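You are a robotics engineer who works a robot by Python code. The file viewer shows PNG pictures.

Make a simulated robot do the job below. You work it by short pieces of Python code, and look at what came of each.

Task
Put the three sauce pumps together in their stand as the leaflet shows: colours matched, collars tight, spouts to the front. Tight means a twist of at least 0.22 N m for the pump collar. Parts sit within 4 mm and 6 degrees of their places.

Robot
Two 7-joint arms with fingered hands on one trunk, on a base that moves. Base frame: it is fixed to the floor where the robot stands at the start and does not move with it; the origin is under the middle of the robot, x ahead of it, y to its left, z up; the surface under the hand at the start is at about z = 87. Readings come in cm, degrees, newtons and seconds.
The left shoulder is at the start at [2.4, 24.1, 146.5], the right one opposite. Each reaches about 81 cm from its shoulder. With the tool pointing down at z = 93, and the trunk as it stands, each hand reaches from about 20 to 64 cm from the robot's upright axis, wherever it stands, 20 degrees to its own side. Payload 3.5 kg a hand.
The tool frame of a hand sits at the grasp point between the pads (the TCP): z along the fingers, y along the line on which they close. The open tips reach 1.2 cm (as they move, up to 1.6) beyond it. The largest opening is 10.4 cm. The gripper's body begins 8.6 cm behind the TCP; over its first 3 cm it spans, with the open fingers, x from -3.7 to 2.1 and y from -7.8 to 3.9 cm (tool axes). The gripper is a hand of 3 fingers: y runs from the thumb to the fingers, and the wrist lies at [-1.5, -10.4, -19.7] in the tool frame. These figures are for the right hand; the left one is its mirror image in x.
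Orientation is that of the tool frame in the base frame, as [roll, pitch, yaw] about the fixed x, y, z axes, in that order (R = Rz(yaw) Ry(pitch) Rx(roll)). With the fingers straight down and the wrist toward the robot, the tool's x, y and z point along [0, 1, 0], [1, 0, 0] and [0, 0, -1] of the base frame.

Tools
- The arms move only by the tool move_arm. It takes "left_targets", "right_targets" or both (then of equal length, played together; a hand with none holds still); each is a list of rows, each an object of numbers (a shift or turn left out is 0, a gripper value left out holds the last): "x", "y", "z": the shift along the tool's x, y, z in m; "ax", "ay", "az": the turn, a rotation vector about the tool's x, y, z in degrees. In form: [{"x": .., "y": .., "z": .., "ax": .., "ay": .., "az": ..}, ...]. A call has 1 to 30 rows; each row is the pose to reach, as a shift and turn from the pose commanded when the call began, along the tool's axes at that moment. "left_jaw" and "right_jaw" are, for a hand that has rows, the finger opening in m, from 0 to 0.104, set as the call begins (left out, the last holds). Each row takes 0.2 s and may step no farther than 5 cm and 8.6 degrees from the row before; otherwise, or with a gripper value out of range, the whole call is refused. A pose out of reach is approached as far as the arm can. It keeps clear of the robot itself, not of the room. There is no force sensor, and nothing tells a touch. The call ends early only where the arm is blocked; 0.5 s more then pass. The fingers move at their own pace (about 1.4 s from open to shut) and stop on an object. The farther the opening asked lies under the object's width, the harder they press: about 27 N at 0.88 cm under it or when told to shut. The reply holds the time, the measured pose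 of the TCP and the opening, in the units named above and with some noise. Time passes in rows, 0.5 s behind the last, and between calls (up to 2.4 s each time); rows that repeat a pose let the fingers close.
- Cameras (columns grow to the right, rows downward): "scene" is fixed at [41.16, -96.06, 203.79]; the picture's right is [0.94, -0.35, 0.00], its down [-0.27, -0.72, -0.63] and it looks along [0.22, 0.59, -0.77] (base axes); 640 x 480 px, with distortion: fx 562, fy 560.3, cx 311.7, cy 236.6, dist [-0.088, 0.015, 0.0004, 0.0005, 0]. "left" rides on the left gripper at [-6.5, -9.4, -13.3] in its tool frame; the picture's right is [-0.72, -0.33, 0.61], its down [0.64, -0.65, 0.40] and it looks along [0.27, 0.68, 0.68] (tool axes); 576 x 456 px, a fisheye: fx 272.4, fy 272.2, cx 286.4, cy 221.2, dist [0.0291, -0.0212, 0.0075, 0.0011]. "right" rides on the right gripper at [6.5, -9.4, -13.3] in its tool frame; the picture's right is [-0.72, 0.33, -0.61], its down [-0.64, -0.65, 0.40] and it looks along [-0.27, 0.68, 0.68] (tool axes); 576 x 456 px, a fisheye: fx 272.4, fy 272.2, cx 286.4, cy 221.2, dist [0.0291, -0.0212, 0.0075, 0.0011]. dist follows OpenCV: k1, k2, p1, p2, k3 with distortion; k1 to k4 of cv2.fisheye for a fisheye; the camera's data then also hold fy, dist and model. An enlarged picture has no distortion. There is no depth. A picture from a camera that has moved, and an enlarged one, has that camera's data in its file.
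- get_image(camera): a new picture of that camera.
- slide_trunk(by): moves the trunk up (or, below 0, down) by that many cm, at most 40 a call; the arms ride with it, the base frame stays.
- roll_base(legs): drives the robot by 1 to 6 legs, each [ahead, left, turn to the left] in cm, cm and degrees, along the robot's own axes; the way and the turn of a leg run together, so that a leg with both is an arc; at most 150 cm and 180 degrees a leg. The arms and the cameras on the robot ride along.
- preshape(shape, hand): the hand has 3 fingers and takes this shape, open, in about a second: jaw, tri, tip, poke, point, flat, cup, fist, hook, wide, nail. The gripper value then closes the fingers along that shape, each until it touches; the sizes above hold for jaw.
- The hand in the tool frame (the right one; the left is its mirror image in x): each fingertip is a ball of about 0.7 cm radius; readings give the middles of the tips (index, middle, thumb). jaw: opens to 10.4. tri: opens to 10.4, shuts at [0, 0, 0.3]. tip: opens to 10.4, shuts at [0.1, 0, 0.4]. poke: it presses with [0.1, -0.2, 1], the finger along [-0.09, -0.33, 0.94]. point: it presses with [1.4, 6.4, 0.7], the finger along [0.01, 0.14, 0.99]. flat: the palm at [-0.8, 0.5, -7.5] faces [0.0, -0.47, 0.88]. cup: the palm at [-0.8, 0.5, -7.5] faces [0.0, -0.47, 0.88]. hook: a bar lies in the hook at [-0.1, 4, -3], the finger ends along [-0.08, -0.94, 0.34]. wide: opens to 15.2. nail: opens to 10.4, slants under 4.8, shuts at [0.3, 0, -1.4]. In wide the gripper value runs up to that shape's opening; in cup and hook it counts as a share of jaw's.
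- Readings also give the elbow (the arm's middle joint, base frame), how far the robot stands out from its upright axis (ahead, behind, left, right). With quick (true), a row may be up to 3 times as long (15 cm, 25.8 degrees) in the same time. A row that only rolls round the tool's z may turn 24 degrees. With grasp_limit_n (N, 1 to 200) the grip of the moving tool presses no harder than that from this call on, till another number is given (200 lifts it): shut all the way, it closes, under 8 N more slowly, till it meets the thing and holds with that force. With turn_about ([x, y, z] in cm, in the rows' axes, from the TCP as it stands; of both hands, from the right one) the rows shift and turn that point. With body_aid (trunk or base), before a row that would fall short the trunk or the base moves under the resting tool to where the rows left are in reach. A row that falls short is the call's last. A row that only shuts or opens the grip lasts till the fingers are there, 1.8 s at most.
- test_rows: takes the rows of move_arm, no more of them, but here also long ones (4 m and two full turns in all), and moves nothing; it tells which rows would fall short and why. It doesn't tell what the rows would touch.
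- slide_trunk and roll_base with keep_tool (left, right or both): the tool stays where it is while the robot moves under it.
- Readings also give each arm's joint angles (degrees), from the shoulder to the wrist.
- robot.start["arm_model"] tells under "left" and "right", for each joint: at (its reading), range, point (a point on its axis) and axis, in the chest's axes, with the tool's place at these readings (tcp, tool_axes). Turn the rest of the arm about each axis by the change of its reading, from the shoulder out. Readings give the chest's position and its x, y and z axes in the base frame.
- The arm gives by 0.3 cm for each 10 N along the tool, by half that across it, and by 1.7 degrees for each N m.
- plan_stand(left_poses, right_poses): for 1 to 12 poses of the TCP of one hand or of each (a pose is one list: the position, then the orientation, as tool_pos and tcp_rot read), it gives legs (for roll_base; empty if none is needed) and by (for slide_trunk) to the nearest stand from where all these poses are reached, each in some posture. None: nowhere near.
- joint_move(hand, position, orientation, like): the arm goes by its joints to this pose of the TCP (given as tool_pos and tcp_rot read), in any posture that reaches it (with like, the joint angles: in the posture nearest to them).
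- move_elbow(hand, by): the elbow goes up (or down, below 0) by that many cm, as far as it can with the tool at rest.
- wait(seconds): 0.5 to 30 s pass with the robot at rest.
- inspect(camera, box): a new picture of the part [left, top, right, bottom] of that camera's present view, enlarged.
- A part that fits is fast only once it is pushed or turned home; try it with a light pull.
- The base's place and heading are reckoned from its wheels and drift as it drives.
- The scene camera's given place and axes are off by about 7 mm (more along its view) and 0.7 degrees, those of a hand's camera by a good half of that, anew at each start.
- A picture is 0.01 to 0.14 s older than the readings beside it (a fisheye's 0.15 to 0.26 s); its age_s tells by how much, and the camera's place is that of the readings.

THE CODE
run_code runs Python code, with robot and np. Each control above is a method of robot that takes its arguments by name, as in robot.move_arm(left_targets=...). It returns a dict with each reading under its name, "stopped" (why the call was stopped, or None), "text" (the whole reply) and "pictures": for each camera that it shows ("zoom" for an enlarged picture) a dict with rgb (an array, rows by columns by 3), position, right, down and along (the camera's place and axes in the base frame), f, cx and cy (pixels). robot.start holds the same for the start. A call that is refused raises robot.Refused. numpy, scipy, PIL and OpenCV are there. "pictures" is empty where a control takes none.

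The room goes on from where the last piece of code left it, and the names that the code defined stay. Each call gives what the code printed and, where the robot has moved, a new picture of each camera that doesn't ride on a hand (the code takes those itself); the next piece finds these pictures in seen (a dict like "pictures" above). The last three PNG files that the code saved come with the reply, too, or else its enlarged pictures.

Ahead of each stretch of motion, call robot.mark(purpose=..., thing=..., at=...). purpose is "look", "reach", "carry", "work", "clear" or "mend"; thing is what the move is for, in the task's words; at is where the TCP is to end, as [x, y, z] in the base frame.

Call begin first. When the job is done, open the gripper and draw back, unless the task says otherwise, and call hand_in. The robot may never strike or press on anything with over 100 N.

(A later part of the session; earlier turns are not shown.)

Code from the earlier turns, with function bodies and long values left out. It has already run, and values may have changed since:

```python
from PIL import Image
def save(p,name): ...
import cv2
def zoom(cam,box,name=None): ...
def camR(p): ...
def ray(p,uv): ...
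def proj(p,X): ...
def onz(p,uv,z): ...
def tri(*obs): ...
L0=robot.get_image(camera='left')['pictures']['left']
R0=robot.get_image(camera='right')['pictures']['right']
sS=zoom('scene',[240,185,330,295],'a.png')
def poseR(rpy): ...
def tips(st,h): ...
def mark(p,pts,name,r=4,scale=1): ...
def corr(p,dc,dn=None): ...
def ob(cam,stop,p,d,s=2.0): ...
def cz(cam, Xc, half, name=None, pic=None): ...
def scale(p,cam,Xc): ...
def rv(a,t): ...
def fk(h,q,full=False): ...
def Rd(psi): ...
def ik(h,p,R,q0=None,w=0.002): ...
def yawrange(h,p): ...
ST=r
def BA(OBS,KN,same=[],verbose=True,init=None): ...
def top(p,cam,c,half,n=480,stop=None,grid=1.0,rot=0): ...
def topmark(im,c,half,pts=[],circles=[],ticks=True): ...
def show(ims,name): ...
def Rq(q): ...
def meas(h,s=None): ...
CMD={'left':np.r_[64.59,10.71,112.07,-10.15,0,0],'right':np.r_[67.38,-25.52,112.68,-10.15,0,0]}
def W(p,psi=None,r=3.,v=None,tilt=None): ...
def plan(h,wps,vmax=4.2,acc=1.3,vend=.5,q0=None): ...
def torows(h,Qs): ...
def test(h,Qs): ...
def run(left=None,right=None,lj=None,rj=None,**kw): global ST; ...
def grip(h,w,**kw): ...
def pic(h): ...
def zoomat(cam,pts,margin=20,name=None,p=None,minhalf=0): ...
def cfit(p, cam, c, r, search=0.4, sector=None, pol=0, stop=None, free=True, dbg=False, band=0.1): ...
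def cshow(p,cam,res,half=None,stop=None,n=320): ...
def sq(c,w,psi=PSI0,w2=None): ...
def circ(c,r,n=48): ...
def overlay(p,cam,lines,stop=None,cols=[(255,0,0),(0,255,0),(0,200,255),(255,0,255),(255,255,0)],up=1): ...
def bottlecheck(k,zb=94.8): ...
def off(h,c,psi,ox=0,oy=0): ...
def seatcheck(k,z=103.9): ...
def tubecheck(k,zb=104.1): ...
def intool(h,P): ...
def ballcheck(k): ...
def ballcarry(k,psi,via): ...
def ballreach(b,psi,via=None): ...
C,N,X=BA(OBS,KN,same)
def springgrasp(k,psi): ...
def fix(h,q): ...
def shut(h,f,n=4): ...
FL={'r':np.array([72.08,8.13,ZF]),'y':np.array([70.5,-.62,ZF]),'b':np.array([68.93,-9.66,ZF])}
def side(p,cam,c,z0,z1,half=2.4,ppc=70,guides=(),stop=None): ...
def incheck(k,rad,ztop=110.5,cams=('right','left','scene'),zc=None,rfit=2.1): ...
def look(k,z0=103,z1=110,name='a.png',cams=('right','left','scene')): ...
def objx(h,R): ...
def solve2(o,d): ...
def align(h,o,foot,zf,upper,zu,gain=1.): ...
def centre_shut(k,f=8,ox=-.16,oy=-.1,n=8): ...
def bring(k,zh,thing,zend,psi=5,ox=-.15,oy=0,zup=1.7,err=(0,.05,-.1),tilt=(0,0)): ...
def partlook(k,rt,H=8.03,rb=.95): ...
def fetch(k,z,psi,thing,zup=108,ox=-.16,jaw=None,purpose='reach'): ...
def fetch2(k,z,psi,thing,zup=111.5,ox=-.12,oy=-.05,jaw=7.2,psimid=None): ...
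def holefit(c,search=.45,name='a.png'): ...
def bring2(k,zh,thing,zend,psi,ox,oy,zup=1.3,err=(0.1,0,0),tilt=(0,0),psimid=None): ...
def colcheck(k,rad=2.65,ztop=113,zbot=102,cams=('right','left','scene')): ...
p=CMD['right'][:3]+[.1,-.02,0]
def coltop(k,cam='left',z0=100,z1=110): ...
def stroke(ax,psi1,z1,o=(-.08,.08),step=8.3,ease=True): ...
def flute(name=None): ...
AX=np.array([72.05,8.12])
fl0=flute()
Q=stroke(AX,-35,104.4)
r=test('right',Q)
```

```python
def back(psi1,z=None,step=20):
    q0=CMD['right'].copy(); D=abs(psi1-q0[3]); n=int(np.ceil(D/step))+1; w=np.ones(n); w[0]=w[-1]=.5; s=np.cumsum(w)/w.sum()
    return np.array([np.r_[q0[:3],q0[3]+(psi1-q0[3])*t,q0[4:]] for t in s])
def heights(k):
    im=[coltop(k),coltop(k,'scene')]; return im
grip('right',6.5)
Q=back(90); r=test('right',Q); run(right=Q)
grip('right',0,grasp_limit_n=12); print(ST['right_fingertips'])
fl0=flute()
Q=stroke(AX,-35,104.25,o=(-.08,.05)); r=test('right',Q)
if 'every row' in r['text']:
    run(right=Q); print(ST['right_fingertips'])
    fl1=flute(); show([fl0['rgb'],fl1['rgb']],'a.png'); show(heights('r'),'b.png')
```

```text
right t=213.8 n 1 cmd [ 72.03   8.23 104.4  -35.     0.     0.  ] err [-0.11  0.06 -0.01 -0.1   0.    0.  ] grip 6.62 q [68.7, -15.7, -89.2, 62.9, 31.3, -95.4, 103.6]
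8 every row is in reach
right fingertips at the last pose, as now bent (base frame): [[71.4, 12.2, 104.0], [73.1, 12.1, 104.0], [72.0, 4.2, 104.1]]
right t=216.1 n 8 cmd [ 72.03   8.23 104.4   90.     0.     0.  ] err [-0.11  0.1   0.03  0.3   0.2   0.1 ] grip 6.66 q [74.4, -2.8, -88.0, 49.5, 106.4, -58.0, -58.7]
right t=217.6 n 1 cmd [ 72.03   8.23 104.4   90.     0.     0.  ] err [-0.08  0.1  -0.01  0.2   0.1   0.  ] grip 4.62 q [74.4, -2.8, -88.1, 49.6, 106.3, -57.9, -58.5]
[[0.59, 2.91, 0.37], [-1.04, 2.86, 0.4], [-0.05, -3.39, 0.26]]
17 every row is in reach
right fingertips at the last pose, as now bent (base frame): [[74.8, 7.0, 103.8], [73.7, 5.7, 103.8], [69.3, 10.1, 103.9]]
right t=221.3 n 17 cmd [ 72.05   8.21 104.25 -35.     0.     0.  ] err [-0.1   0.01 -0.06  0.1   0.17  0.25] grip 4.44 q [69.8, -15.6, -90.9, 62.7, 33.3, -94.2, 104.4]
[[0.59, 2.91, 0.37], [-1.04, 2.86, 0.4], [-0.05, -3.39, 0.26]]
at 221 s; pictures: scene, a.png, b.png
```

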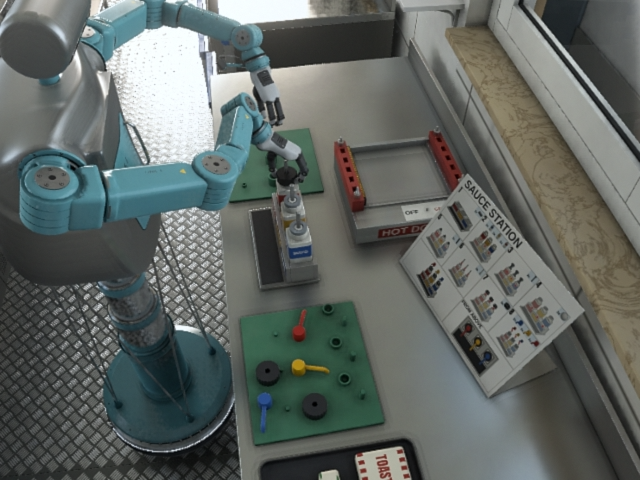

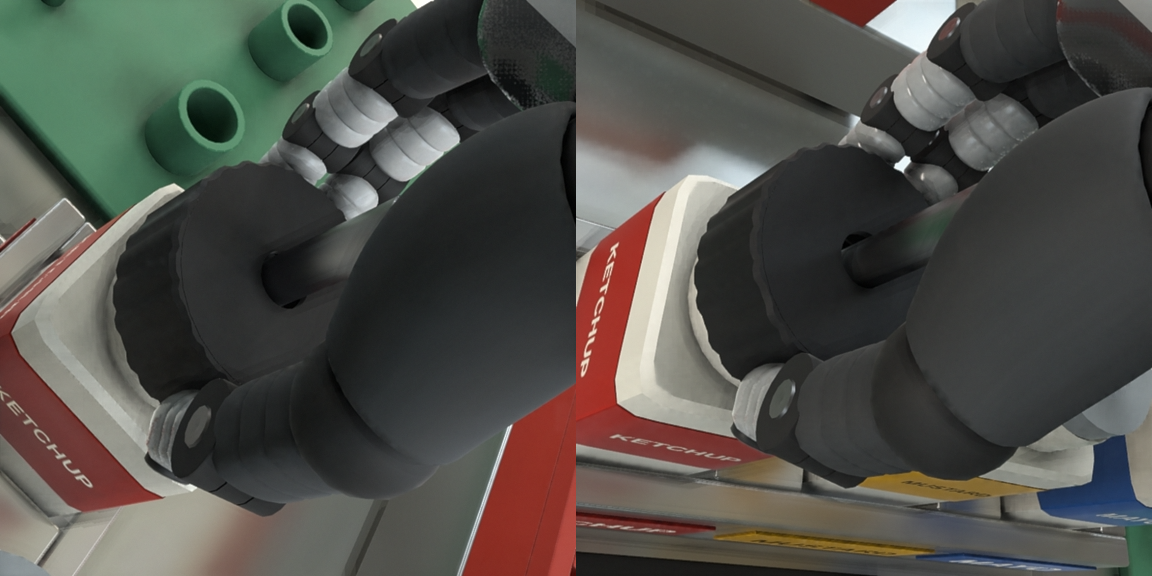

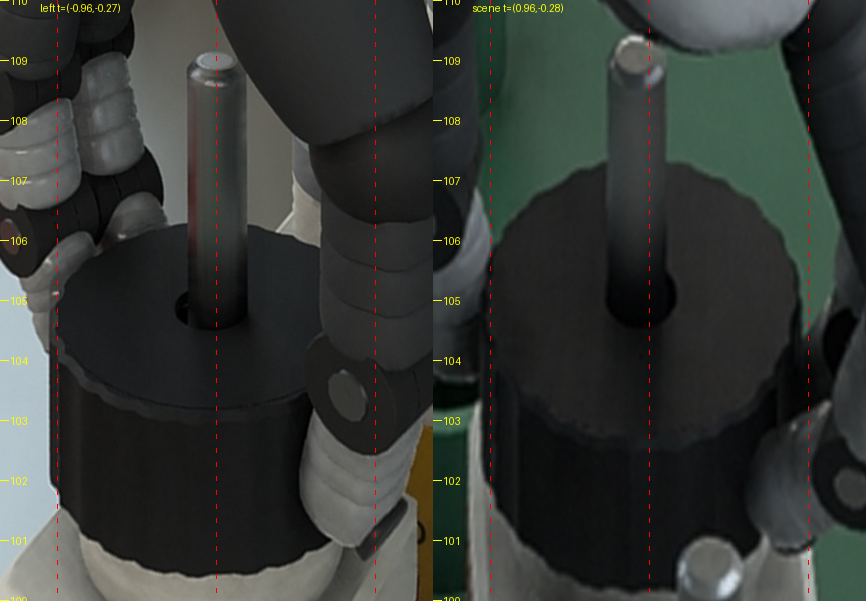

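```python
def colz(k,zg,dbg=None):
    obs=[];ims=[]
    for cam in ('left','scene'):
        c=np.r_[FL[k][:2],zg]; p=zoomat(cam,[c],{'left':36,'scene':16}[cam]); d=c-corr(p,C[cam])['position']; a=np.degrees(np.arctan2(-d[1],-d[0]))
        f=cfit(p,cam,c,.6,search=.45,sector=(a-115,a+115),free=False,pol=1); obs.append((corr(p,C[cam]),f[3])); ims.append(cshow(p,cam,f,3.2,n=400))
    P_,e=tri(*obs); print('hole',P_,e); return P_,ims
def cycle(k,psi0,psi1,z,f=6,step=16):
    grip('right',6.4)
    Q=back(psi0); run(right=Q)
    q=CMD['right'].copy(); q[:2]=AX; q[2]=z
    run(right=np.array([q]*5),rj=0,grasp_limit_n=f)
    for i in range(3):
        if ST['right_grip_width']<5.0: break
        run(right=np.array([q]*2))
    print(ST['right_fingertips'])
    fl0=flute(); Q=back(psi1,step=step); r=test('right',Q)
    if 'every row' in r['text']:
        run(right=Q); print(ST['right_fingertips']); fl1=flute(); show([fl0['rgb'],fl1['rgb']],'a.png')
        show([coltop(k,'left',99),coltop(k,'scene',99)],'b.png')
P0,ims=colz('r',105.05); show(ims,'c.png')
AX=np.array([72.08,8.12])
cycle('r',97,-40,104.2)
P1,ims=colz('r',105.0)
```

```text
hole [ 72.05   8.31 104.94] [0.07 0.07]
right t=222.6 n 1 cmd [ 72.05   8.21 104.25 -35.     0.     0.  ] err [-0.09  0.02 -0.06  0.1   0.11  0.16] grip 6.43 q [69.8, -15.6, -91.0, 62.7, 33.3, -94.2, 104.4]
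right t=224.6 n 8 cmd [ 72.05   8.21 104.25  97.     0.     0.  ] err [-0.05  0.08 -0.01  0.   -0.11  0.09] grip 6.42 q [72.4, -7.4, -81.5, 40.0, 104.0, -66.0, -69.7]
right t=226.1 n 5 cmd [ 72.08   8.12 104.2   97.     0.     0.  ] err [-0.01  0.05 -0.07 -0.1  -0.1  -0.01] grip 4.76 q [72.3, -7.3, -81.6, 40.1, 103.8, -65.8, -69.4]
[[0.65, 3.24, 0.41], [-1.1, 3.03, 0.38], [0.0, -3.2, 0.23]]
10 every row is in reach
right fingertips at the last pose, as now bent (base frame): [[74.9, 6.5, 103.8], [73.6, 5.3, 103.8], [69.6, 10.2, 103.9]]
right t=228.5 n 10 cmd [ 72.08   8.12 104.2  -40.     0.     0.  ] err [-0.07  0.   -0.09  0.2  -0.06 -0.08] grip 4.63 q [67.8, -17.5, -87.6, 59.6, 29.9, -97.4, 105.7]
[[0.65, 3.15, 0.37], [-1.01, 2.81, 0.36], [0.0, -3.2, 0.23]]
hole [ 72.3    8.23 104.89] [0.06 0.06]
at 228 s; pictures: scene, c.png, a.png, b.png
```

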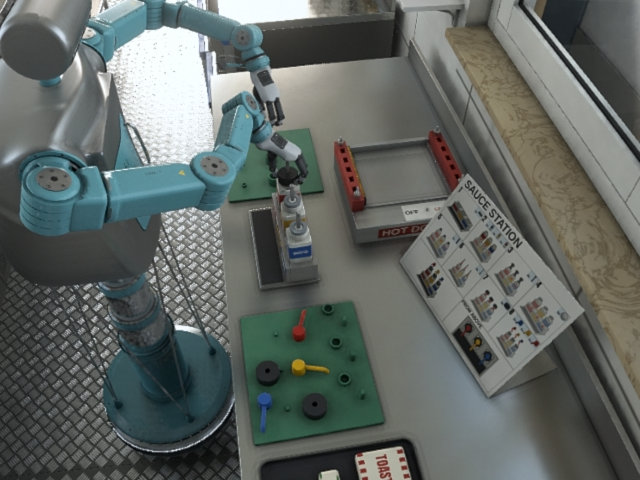

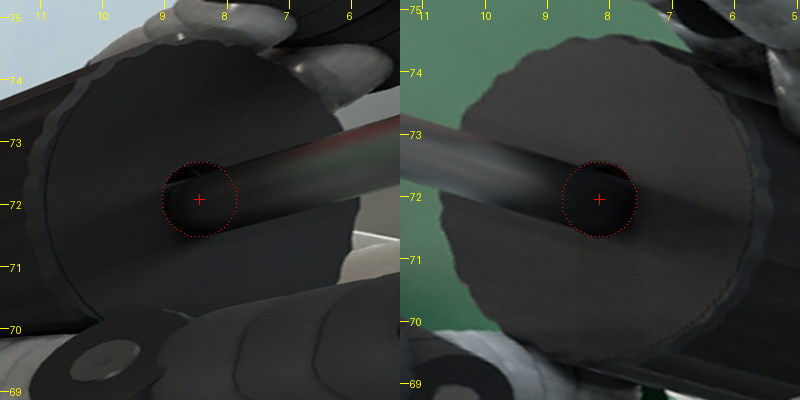

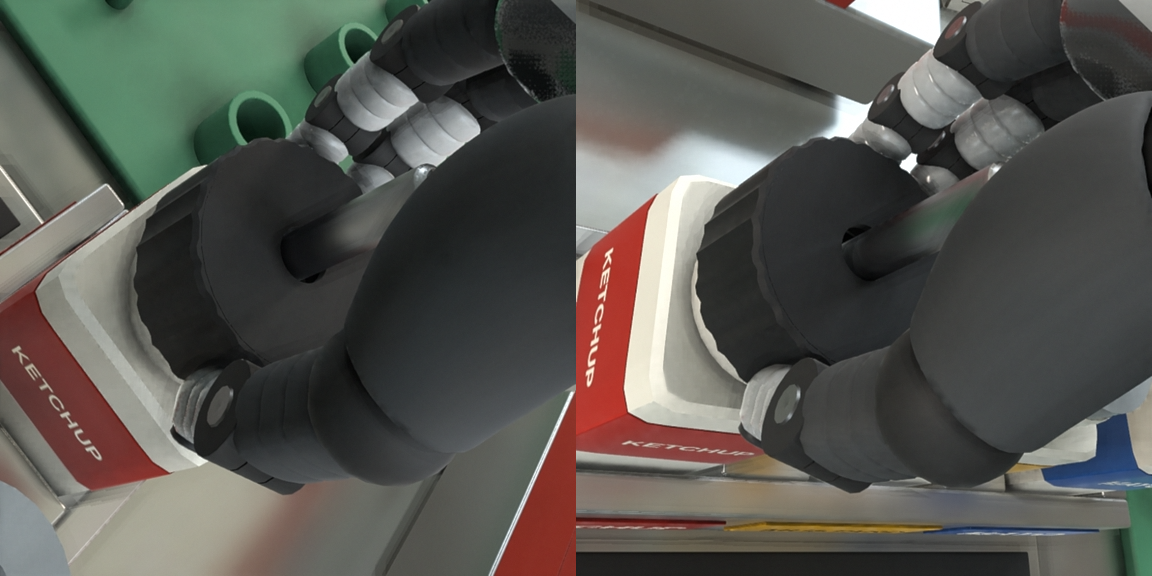

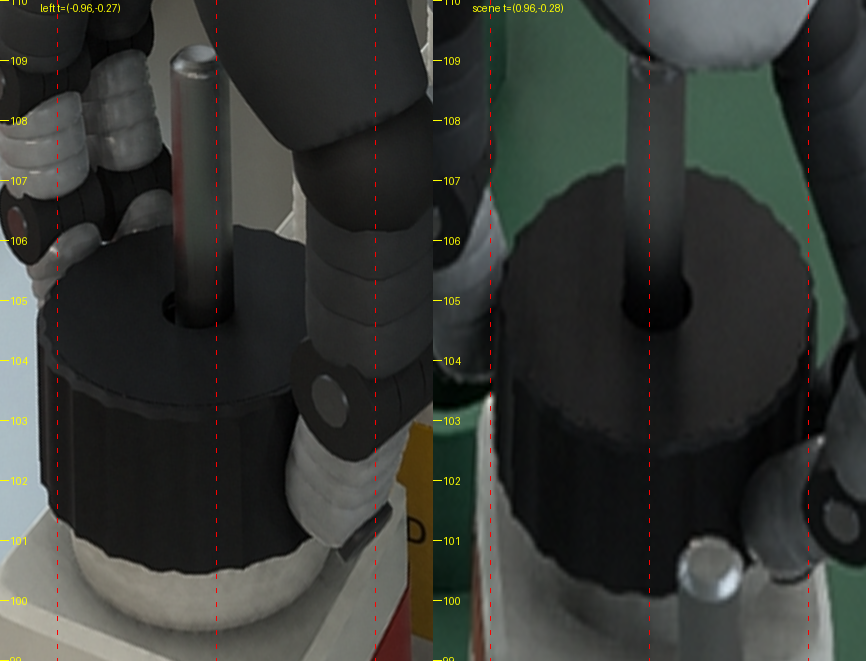

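```python
def toolpic(p,h='right'):
    # re-express a hand picture in a level frame that turns with the hand
    q=dict(p); Rn=camR(R0).T@Rd(0) if h=='right' else camR(L0).T@Rd(0)
    Rc=Rd(0)@Rn.T; q['right'],q['down'],q['along']=Rc.T; q['position']=Rd(0)@np.array([6.5 if h=='right' else -6.5,-9.4,-13.3]); return q
def ribs(p,zt=.75):
    q=toolpic(p); best=None
    f=cfit(q,'right',[0,0,zt],2.47,search=.45,sector=(20,200),free=False,band=.05)
    c=f[0]; a=np.radians(np.arange(0,230,.4)); rr=np.arange(3.3,2.2,-1/120)
    Pt=c+rr[:,None,None]*np.stack([np.cos(a),np.sin(a),0*a],1)[None]
    uv=proj(corr(q,C['right']),Pt.reshape(-1,3)).astype(np.float32).reshape(Pt.shape[:2]+(2,))
    im=cv2.remap(np.asarray(p['rgb']).astype(np.uint8),uv[...,0],uv[...,1],cv2.INTER_CUBIC)
    return np.clip(im.astype(float)*2.2,0,255).astype(np.uint8),c
A=np.array(Image.open('a.png'))
fl1=flute()
im1,c1=ribs(fl1); print(c1)
show([np.vstack([im1]),],'c.png')
g=lambda im: np.clip(im.astype(float)*2.5,0,255).astype(np.uint8)
Image.fromarray(cv2.resize(g(np.hstack([A[120:420,100:400],A[120:420,676:976]])),None,fx=2,fy=2)).save('b.png')
```

```text
[0.01 0.45 0.75]
at 228 s; pictures: c.png, b.png
```

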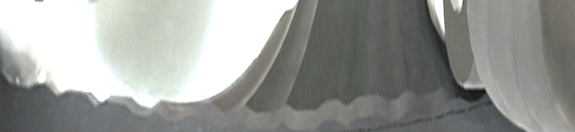

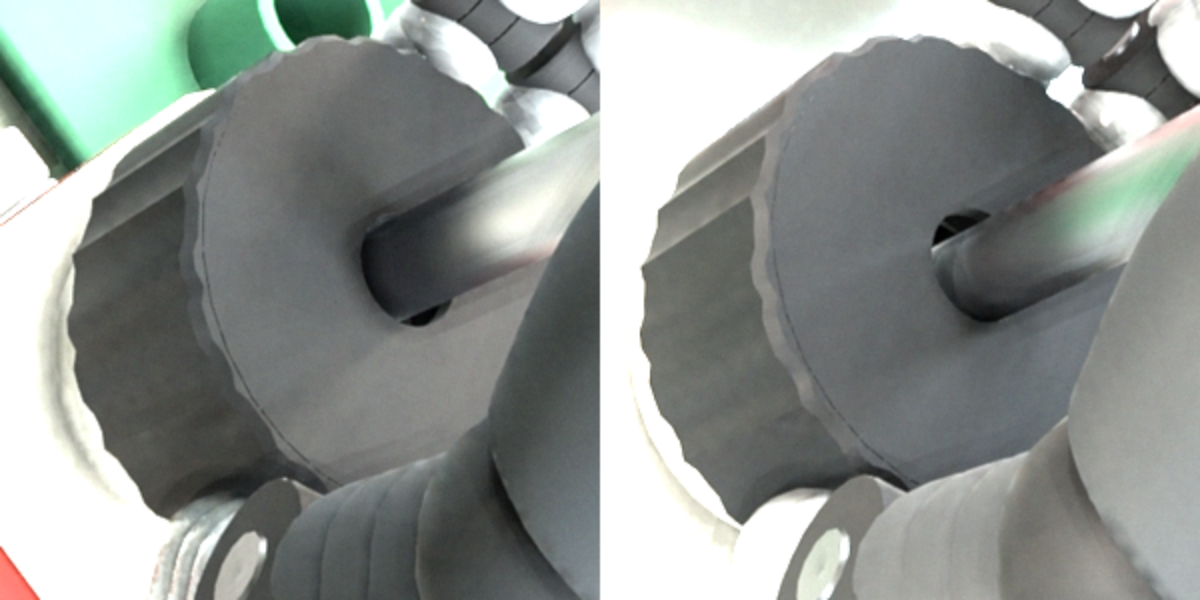

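```python
def flute(): return zoom('right',[195,185,355,345])
def gain(im,k=2.2): return np.clip(np.asarray(im).astype(float)*k,0,255).astype(np.uint8)
def gap(k,cam='left'):
    c=FL[k]; p=zoomat(cam,[np.r_[c[:2],99],np.r_[c[:2],103]],30); im,t,raw=side(p,cam,c,98.5,103,half=3.4,ppc=100); return im
REC=[]
def cycle(k,psi0,psi1,z,f=6,step=16):
    grip('right',6.4)
    Q=back(psi0); run(right=Q)
    q=CMD['right'].copy(); q[:2]=AX; q[2]=z
    run(right=np.array([q]*5),rj=0,grasp_limit_n=f)
    for i in range(3):
        if ST['right_grip_width']<5.0: break
        run(right=np.array([q]*2))
    fl0=flute(); Q=back(psi1,step=step); r=robot.test_rows(right_targets=torows('right',Q))
    if 'every row' in r['text']:
        run(right=Q); print(ST['right_fingertips']); fl1=flute(); g_=gap(k); REC.append((fl0,fl1,g_))
        show([gain(fl0['rgb']),gain(fl1['rgb'])],'a.png'); show([x[2] for x in REC[-2:]],'b.png')
    else: print(r['text'])
REC.append((None,flute(),gap('r')))
cycle('r',97,-40,104.2)
P1,ims=colz('r',104.85)
```

```text
right t=230.0 n 1 cmd [ 72.08   8.12 104.2  -40.     0.     0.  ] err [ 0.02 -0.11 -0.04  0.2  -0.06 -0.08] grip 6.23 q [67.9, -17.5, -87.5, 59.7, 29.9, -97.6, 105.7]
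right t=232.2 n 8 cmd [ 72.08   8.12 104.2   97.     0.     0.  ] err [ 0.01  0.08 -0.09  0.2  -0.03  0.2 ] grip 6.27 q [74.0, -7.0, -85.4, 40.4, 108.5, -64.8, -69.9]
right t=234.1 n 5 cmd [ 72.08   8.12 104.2   97.     0.     0.  ] err [ 0.05  0.09 -0.09  0.   -0.22  0.17] grip 4.63 q [74.1, -7.0, -85.5, 40.6, 108.3, -64.6, -69.6]
right t=236.5 n 10 cmd [ 72.08   8.12 104.2  -40.     0.     0.  ] err [-0.19 -0.08 -0.14  0.    0.28  0.02] grip 4.61 q [68.3, -17.5, -88.8, 59.3, 31.4, -96.6, 106.6]
[[0.58, 3.12, 0.37], [-1.07, 2.87, 0.42], [0.02, -3.17, 0.24]]
hole [ 72.22   8.2  104.75] [0.06 0.06]
at 237 s; pictures: scene, a.png, b.png
```

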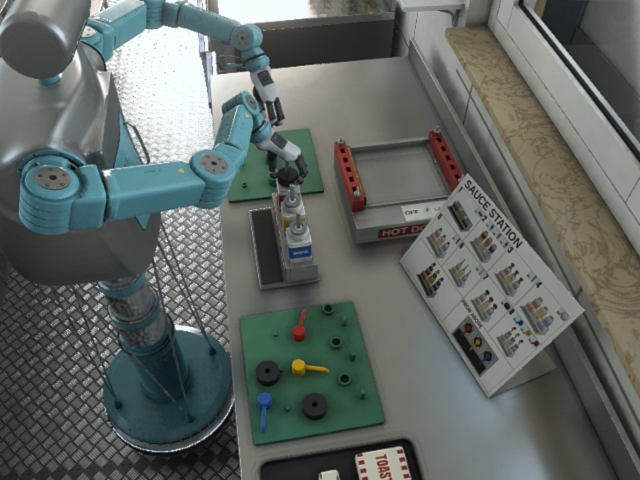

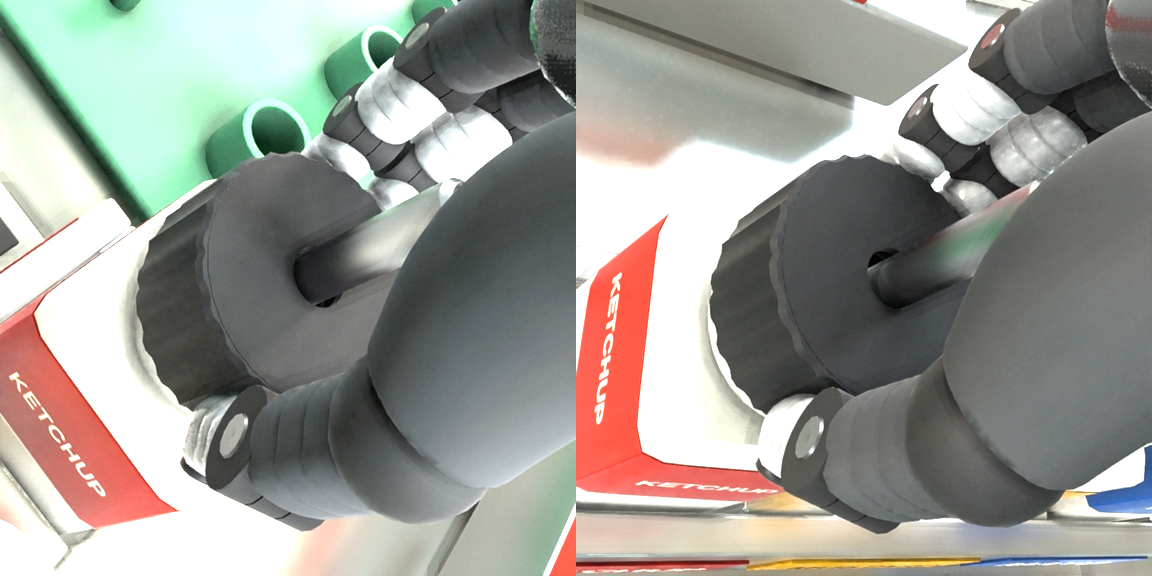

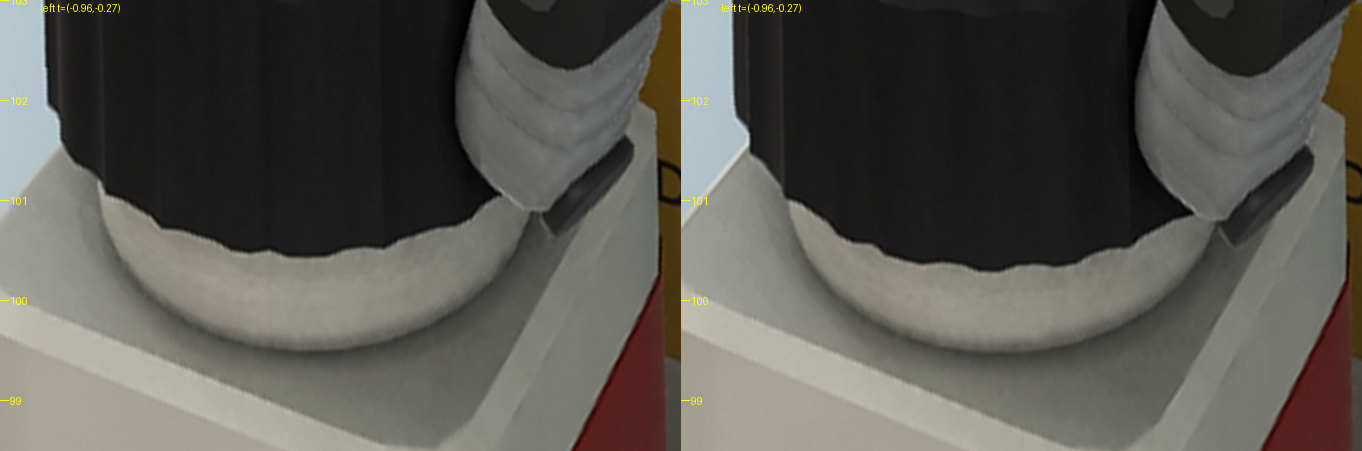

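```python
cycle('r',97,-40,104.1)
P1,ims=colz('r',104.7)
```

```text
right t=237.7 n 1 cmd [ 72.08   8.12 104.2  -40.     0.     0.  ] err [-0.17 -0.1  -0.13  0.2   0.2   0.09] grip 6.42 q [68.3, -17.5, -88.9, 59.3, 31.4, -96.6, 106.5]
right t=239.9 n 8 cmd [ 72.08   8.12 104.2   97.     0.     0.  ] err [-0.19 -0.05 -0.13  0.1   0.11 -0.09] grip 6.44 q [73.9, -6.7, -86.1, 40.9, 108.9, -64.0, -70.1]
right t=241.2 n 5 cmd [ 72.08   8.12 104.1   97.     0.     0.  ] err [-0.04  0.05 -0.16  0.1   0.12 -0.19] grip 4.72 q [73.8, -7.1, -86.0, 40.1, 108.8, -64.1, -70.5]
right t=243.6 n 10 cmd [ 72.08   8.12 104.1  -40.     0.     0.  ] err [-0.07  0.12 -0.05 -0.    0.09 -0.21] grip 4.5 q [68.0, -17.8, -88.2, 59.2, 30.4, -97.1, 106.4]
[[0.61, 3.17, 0.49], [-1.11, 2.87, 0.39], [0.13, -3.2, 0.24]]
hole [ 72.28   8.4  104.68] [0.07 0.07]
at 244 s; pictures: scene, a.png, b.png
```

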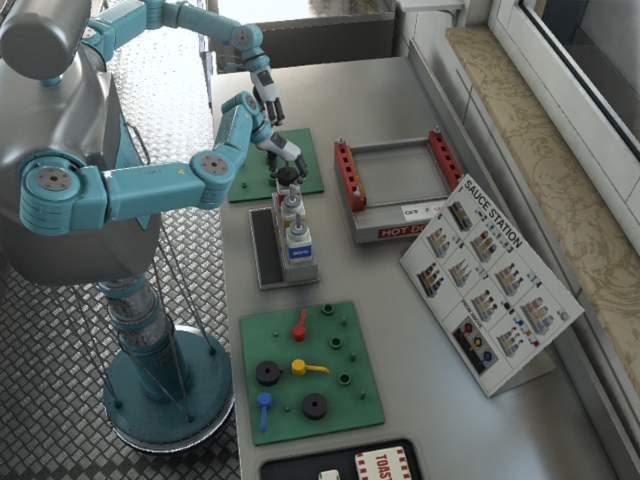

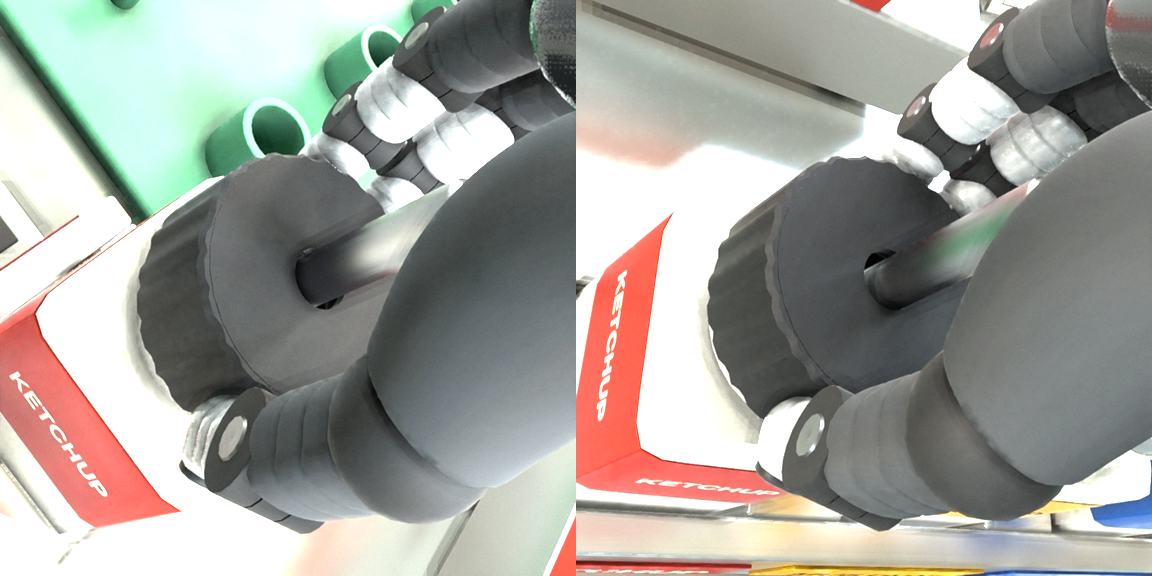

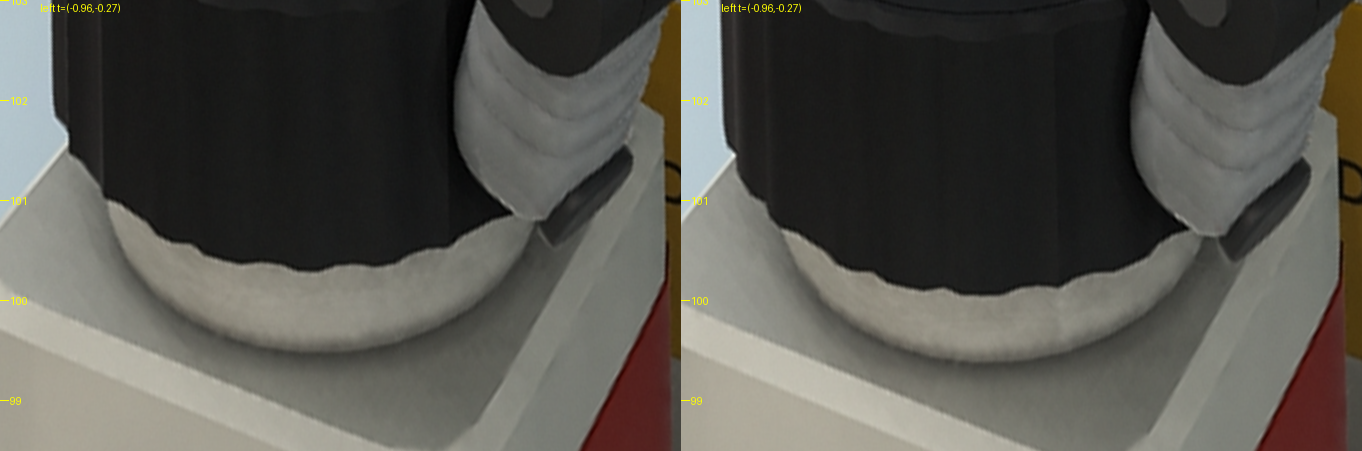

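```python
AX=np.array([72.05,8.05])
cycle('r',97,-40,104.0)
P1,ims=colz('r',104.6)
```

```text
right t=244.7 n 1 cmd [ 72.08   8.12 104.1  -40.     0.     0.  ] err [-0.06  0.13 -0.06  0.1  -0.05 -0.22] grip 6.5 q [68.0, -17.8, -88.3, 59.2, 30.4, -97.1, 106.2]
right t=246.9 n 8 cmd [ 72.08   8.12 104.1   97.     0.     0.  ] err [-0.06 -0.14 -0.08  0.2   0.17  0.22] grip 6.52 q [74.1, -6.9, -85.8, 40.4, 108.9, -64.5, -70.1]
right t=248.3 n 5 cmd [ 72.05   8.05 104.    97.     0.     0.  ] err [0.11 0.   0.01 0.1  0.07 0.21] grip 4.75 q [74.0, -6.9, -85.9, 40.4, 108.7, -64.3, -70.0]
right t=250.7 n 10 cmd [ 72.05   8.05 104.   -40.     0.     0.  ] err [-0.02 -0.08 -0.11 -0.1   0.12  0.29] grip 4.58 q [67.4, -17.7, -87.3, 59.1, 29.6, -97.4, 105.6]
[[0.7, 2.99, 0.4], [-1.1, 2.79, 0.42], [0.05, -3.33, 0.3]]
hole [ 72.22   8.24 104.6 ] [0.06 0.06]
at 251 s; pictures: scene, a.png, b.png
```

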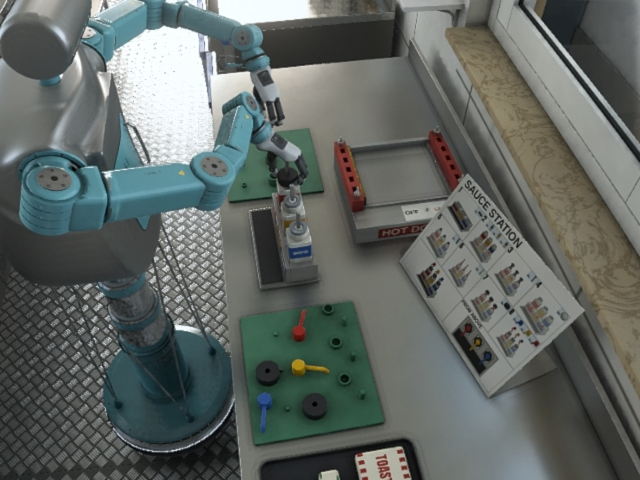

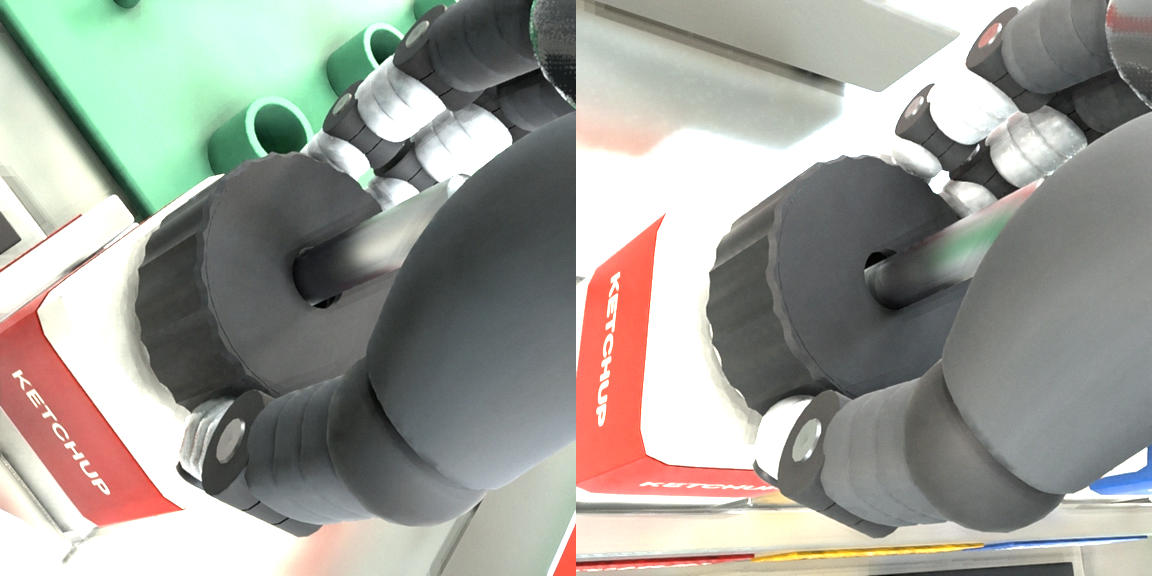

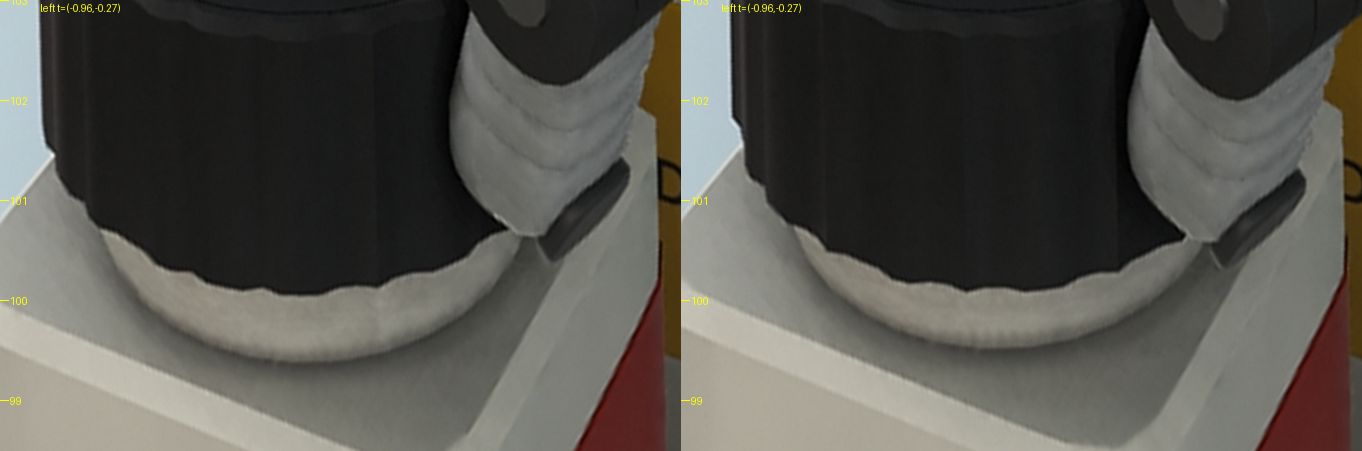

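```python
cycle('r',97,-40,103.9)
P1,ims=colz('r',104.5)
```

```text
right t=252.3 n 1 cmd [ 72.05   8.05 104.   -40.     0.     0.  ] err [-0.01 -0.1  -0.06  0.    0.    0.  ] grip 6.48 q [67.4, -17.5, -87.4, 59.4, 29.5, -97.4, 105.7]
right t=254.5 n 8 cmd [ 72.05   8.05 104.    97.     0.     0.  ] err [-0.05 -0.03 -0.1   0.2   0.29  0.14] grip 6.37 q [73.6, -7.0, -85.4, 40.1, 108.7, -64.5, -70.6]
right t=255.8 n 5 cmd [ 72.05   8.05 103.9   97.     0.     0.  ] err [-0.03 -0.04 -0.12  0.    0.1   0.01] grip 4.84 q [73.5, -7.0, -85.6, 40.1, 108.4, -64.3, -70.4]
right t=258.2 n 10 cmd [ 72.05   8.05 103.9  -40.     0.     0.  ] err [ 0.   -0.06 -0.1   0.   -0.14 -0.01] grip 4.68 q [68.4, -17.7, -89.2, 58.9, 31.4, -96.6, 106.6]
[[0.59, 3.15, 0.32], [-1.1, 2.9, 0.4], [-0.02, -3.18, 0.29]]
hole [ 72.31   8.2  104.44] [0.07 0.07]
at 258 s; pictures: scene, a.png, b.png
```

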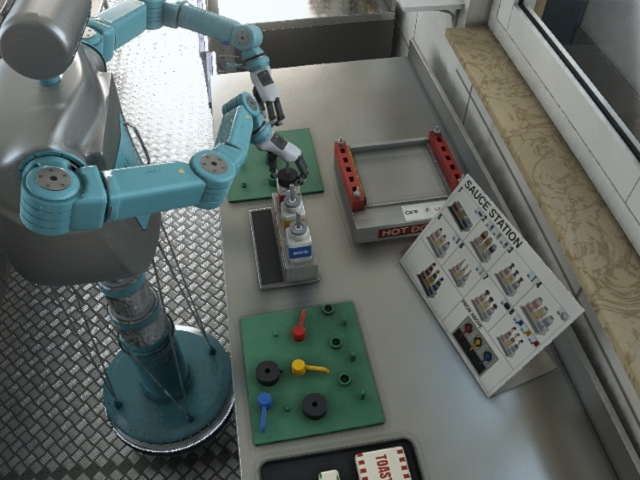

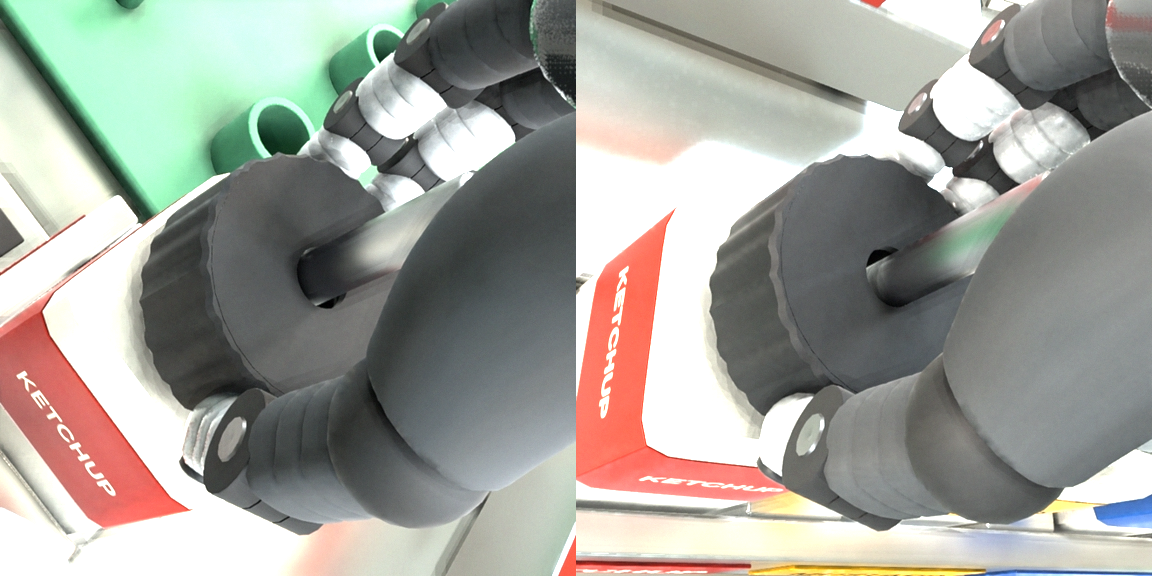

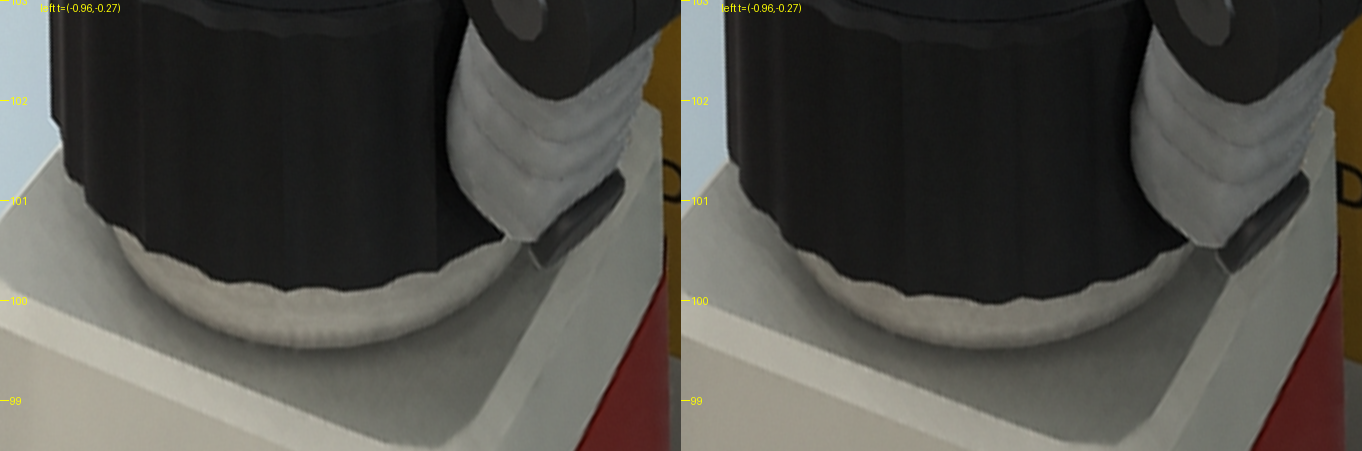

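```python
cycle('r',97,-40,103.8)
P1,ims=colz('r',104.4)
```

```text
right t=259.4 n 1 cmd [ 72.05   8.05 103.9  -40.     0.     0.  ] err [ 0.01 -0.07 -0.1   0.   -0.14 -0.01] grip 6.3 q [68.4, -17.8, -89.2, 58.8, 31.4, -96.6, 106.6]
right t=261.6 n 8 cmd [ 72.05   8.05 103.9   97.     0.     0.  ] err [-0.1   0.01  0.07  0.2   0.01 -0.1 ] grip 6.35 q [73.9, -6.7, -86.6, 40.7, 109.3, -63.8, -70.3]
right t=263.0 n 5 cmd [ 72.05   8.05 103.8   97.     0.     0.  ] err [ 0.01  0.06 -0.12  0.1  -0.09 -0.11] grip 4.77 q [73.8, -6.8, -86.7, 40.7, 109.0, -63.5, -70.1]
right t=265.5 n 10 cmd [ 72.05   8.05 103.8  -40.     0.     0.  ] err [-0.02  0.07 -0.09 -0.1   0.15 -0.13] grip 4.59 q [67.5, -17.7, -88.5, 58.9, 30.2, -96.7, 106.5]
[[0.66, 3.1, 0.39], [-1.1, 2.88, 0.43], [-0.03, -3.21, 0.21]]
hole [ 72.2    8.19 104.32] [0.06 0.06]
at 265 s; pictures: scene, a.png, b.png
```

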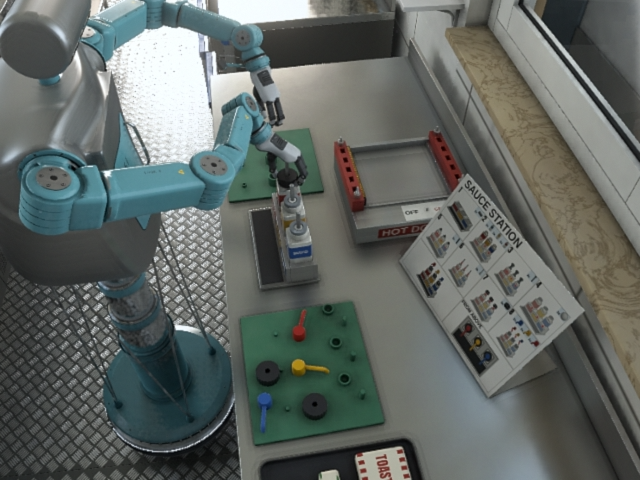

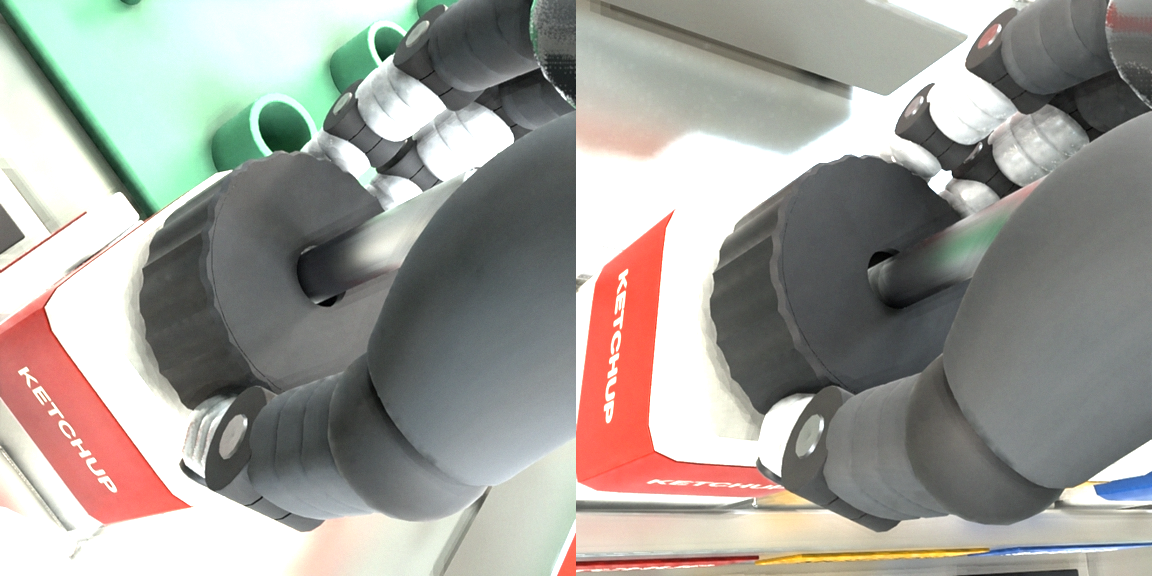

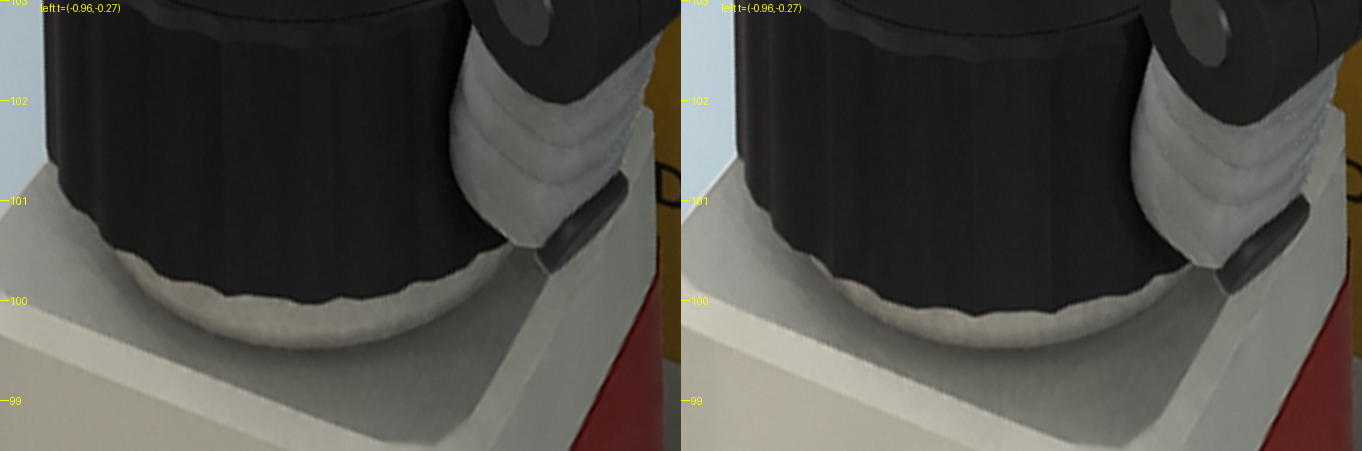

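```python
cycle('r',97,-40,103.72,step=13)
P1,ims=colz('r',104.3)
```

```text
right t=266.7 n 1 cmd [ 72.05   8.05 103.8  -40.     0.     0.  ] err [-0.15 -0.01  0.13  0.2   0.03 -0.28] grip 6.41 q [67.6, -17.7, -88.6, 59.1, 30.2, -96.7, 106.4]
right t=268.8 n 8 cmd [ 72.05   8.05 103.8   97.     0.     0.  ] err [-0.12 -0.01  0.1   0.2   0.09  0.11] grip 6.45 q [73.7, -7.3, -86.0, 39.5, 109.1, -64.4, -70.9]
right t=270.5 n 5 cmd [ 72.05   8.05 103.72  97.     0.     0.  ] err [ 0.18 -0.19 -0.02  0.   -0.01  0.1 ] grip 4.81 q [73.6, -7.2, -86.1, 39.6, 108.8, -64.2, -70.6]
right t=273.4 n 12 cmd [ 72.05   8.05 103.72 -40.     0.     0.  ] err [-0.16 -0.06  0.09  0.3   0.18 -0.41] grip 4.33 q [68.1, -17.3, -89.2, 59.8, 30.8, -96.6, 106.8]
[[0.48, 3.08, 0.39], [-1.04, 2.6, 0.34], [-0.14, -2.97, 0.2]]
hole [ 72.57   8.61 104.45] [0.01 0.01]
at 273 s; pictures: scene, a.png, b.png
```

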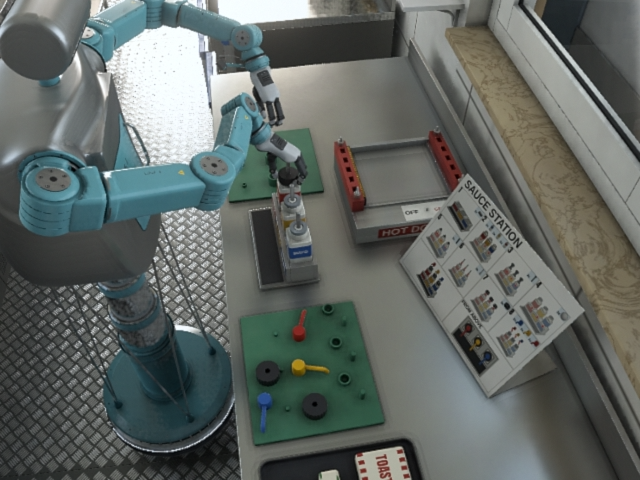

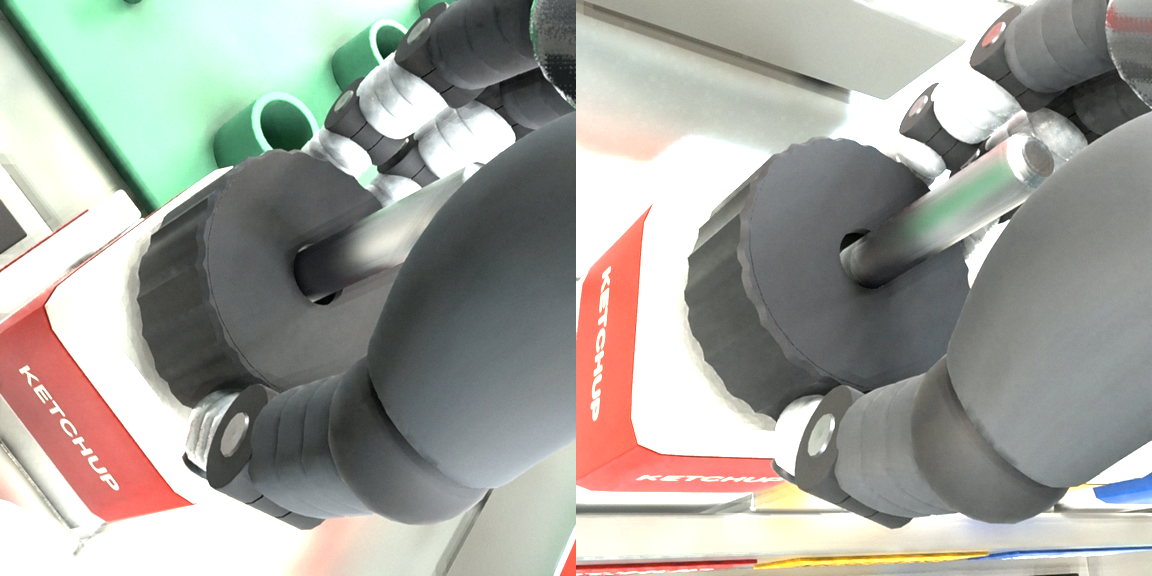

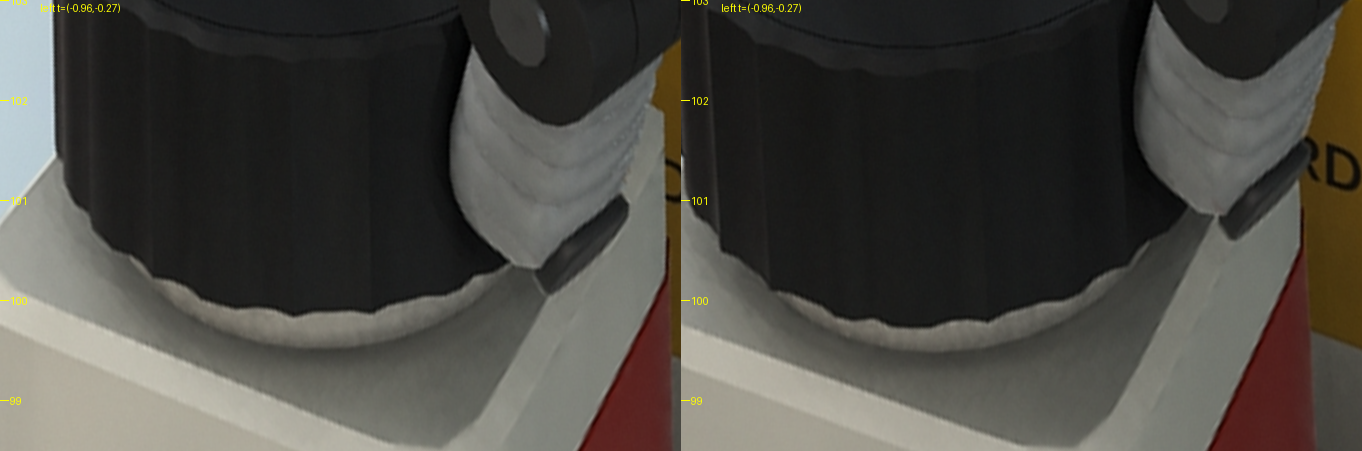

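```python
def snap():
    full=pic('right'); return dict(st=ST,full=full,z=[zoom('right',b) for b in ([100,20,260,180],[260,0,420,150],[20,150,180,310],[120,330,280,456])])
S_a=snap(); save(S_a['full'],'a.png')
grip('right',6.5)
S_b=snap()
def standcheck(name='c.png'):
    z=zoom('scene',[240,185,330,295]); a=z['rgb']; b=sS['rgb']; show([a,(np.asarray(a,float)*.5+np.asarray(b,float)*.5).astype(np.uint8)],name)
standcheck()
show([x['rgb'] for x in S_b['z'][:3]],'b.png')
P1,ims=colz('r',104.3)
```

```text
right t=274.7 n 1 cmd [ 72.05   8.05 103.72 -40.     0.     0.  ] err [-0.05  0.01  0.03  0.1   0.09 -0.21] grip 6.42 q [68.0, -17.7, -89.1, 59.1, 31.0, -96.5, 106.7]
hole [ 71.86   8.17 104.22] [0.01 0.01]
at 275 s; pictures: scene, a.png, c.png, b.png
```

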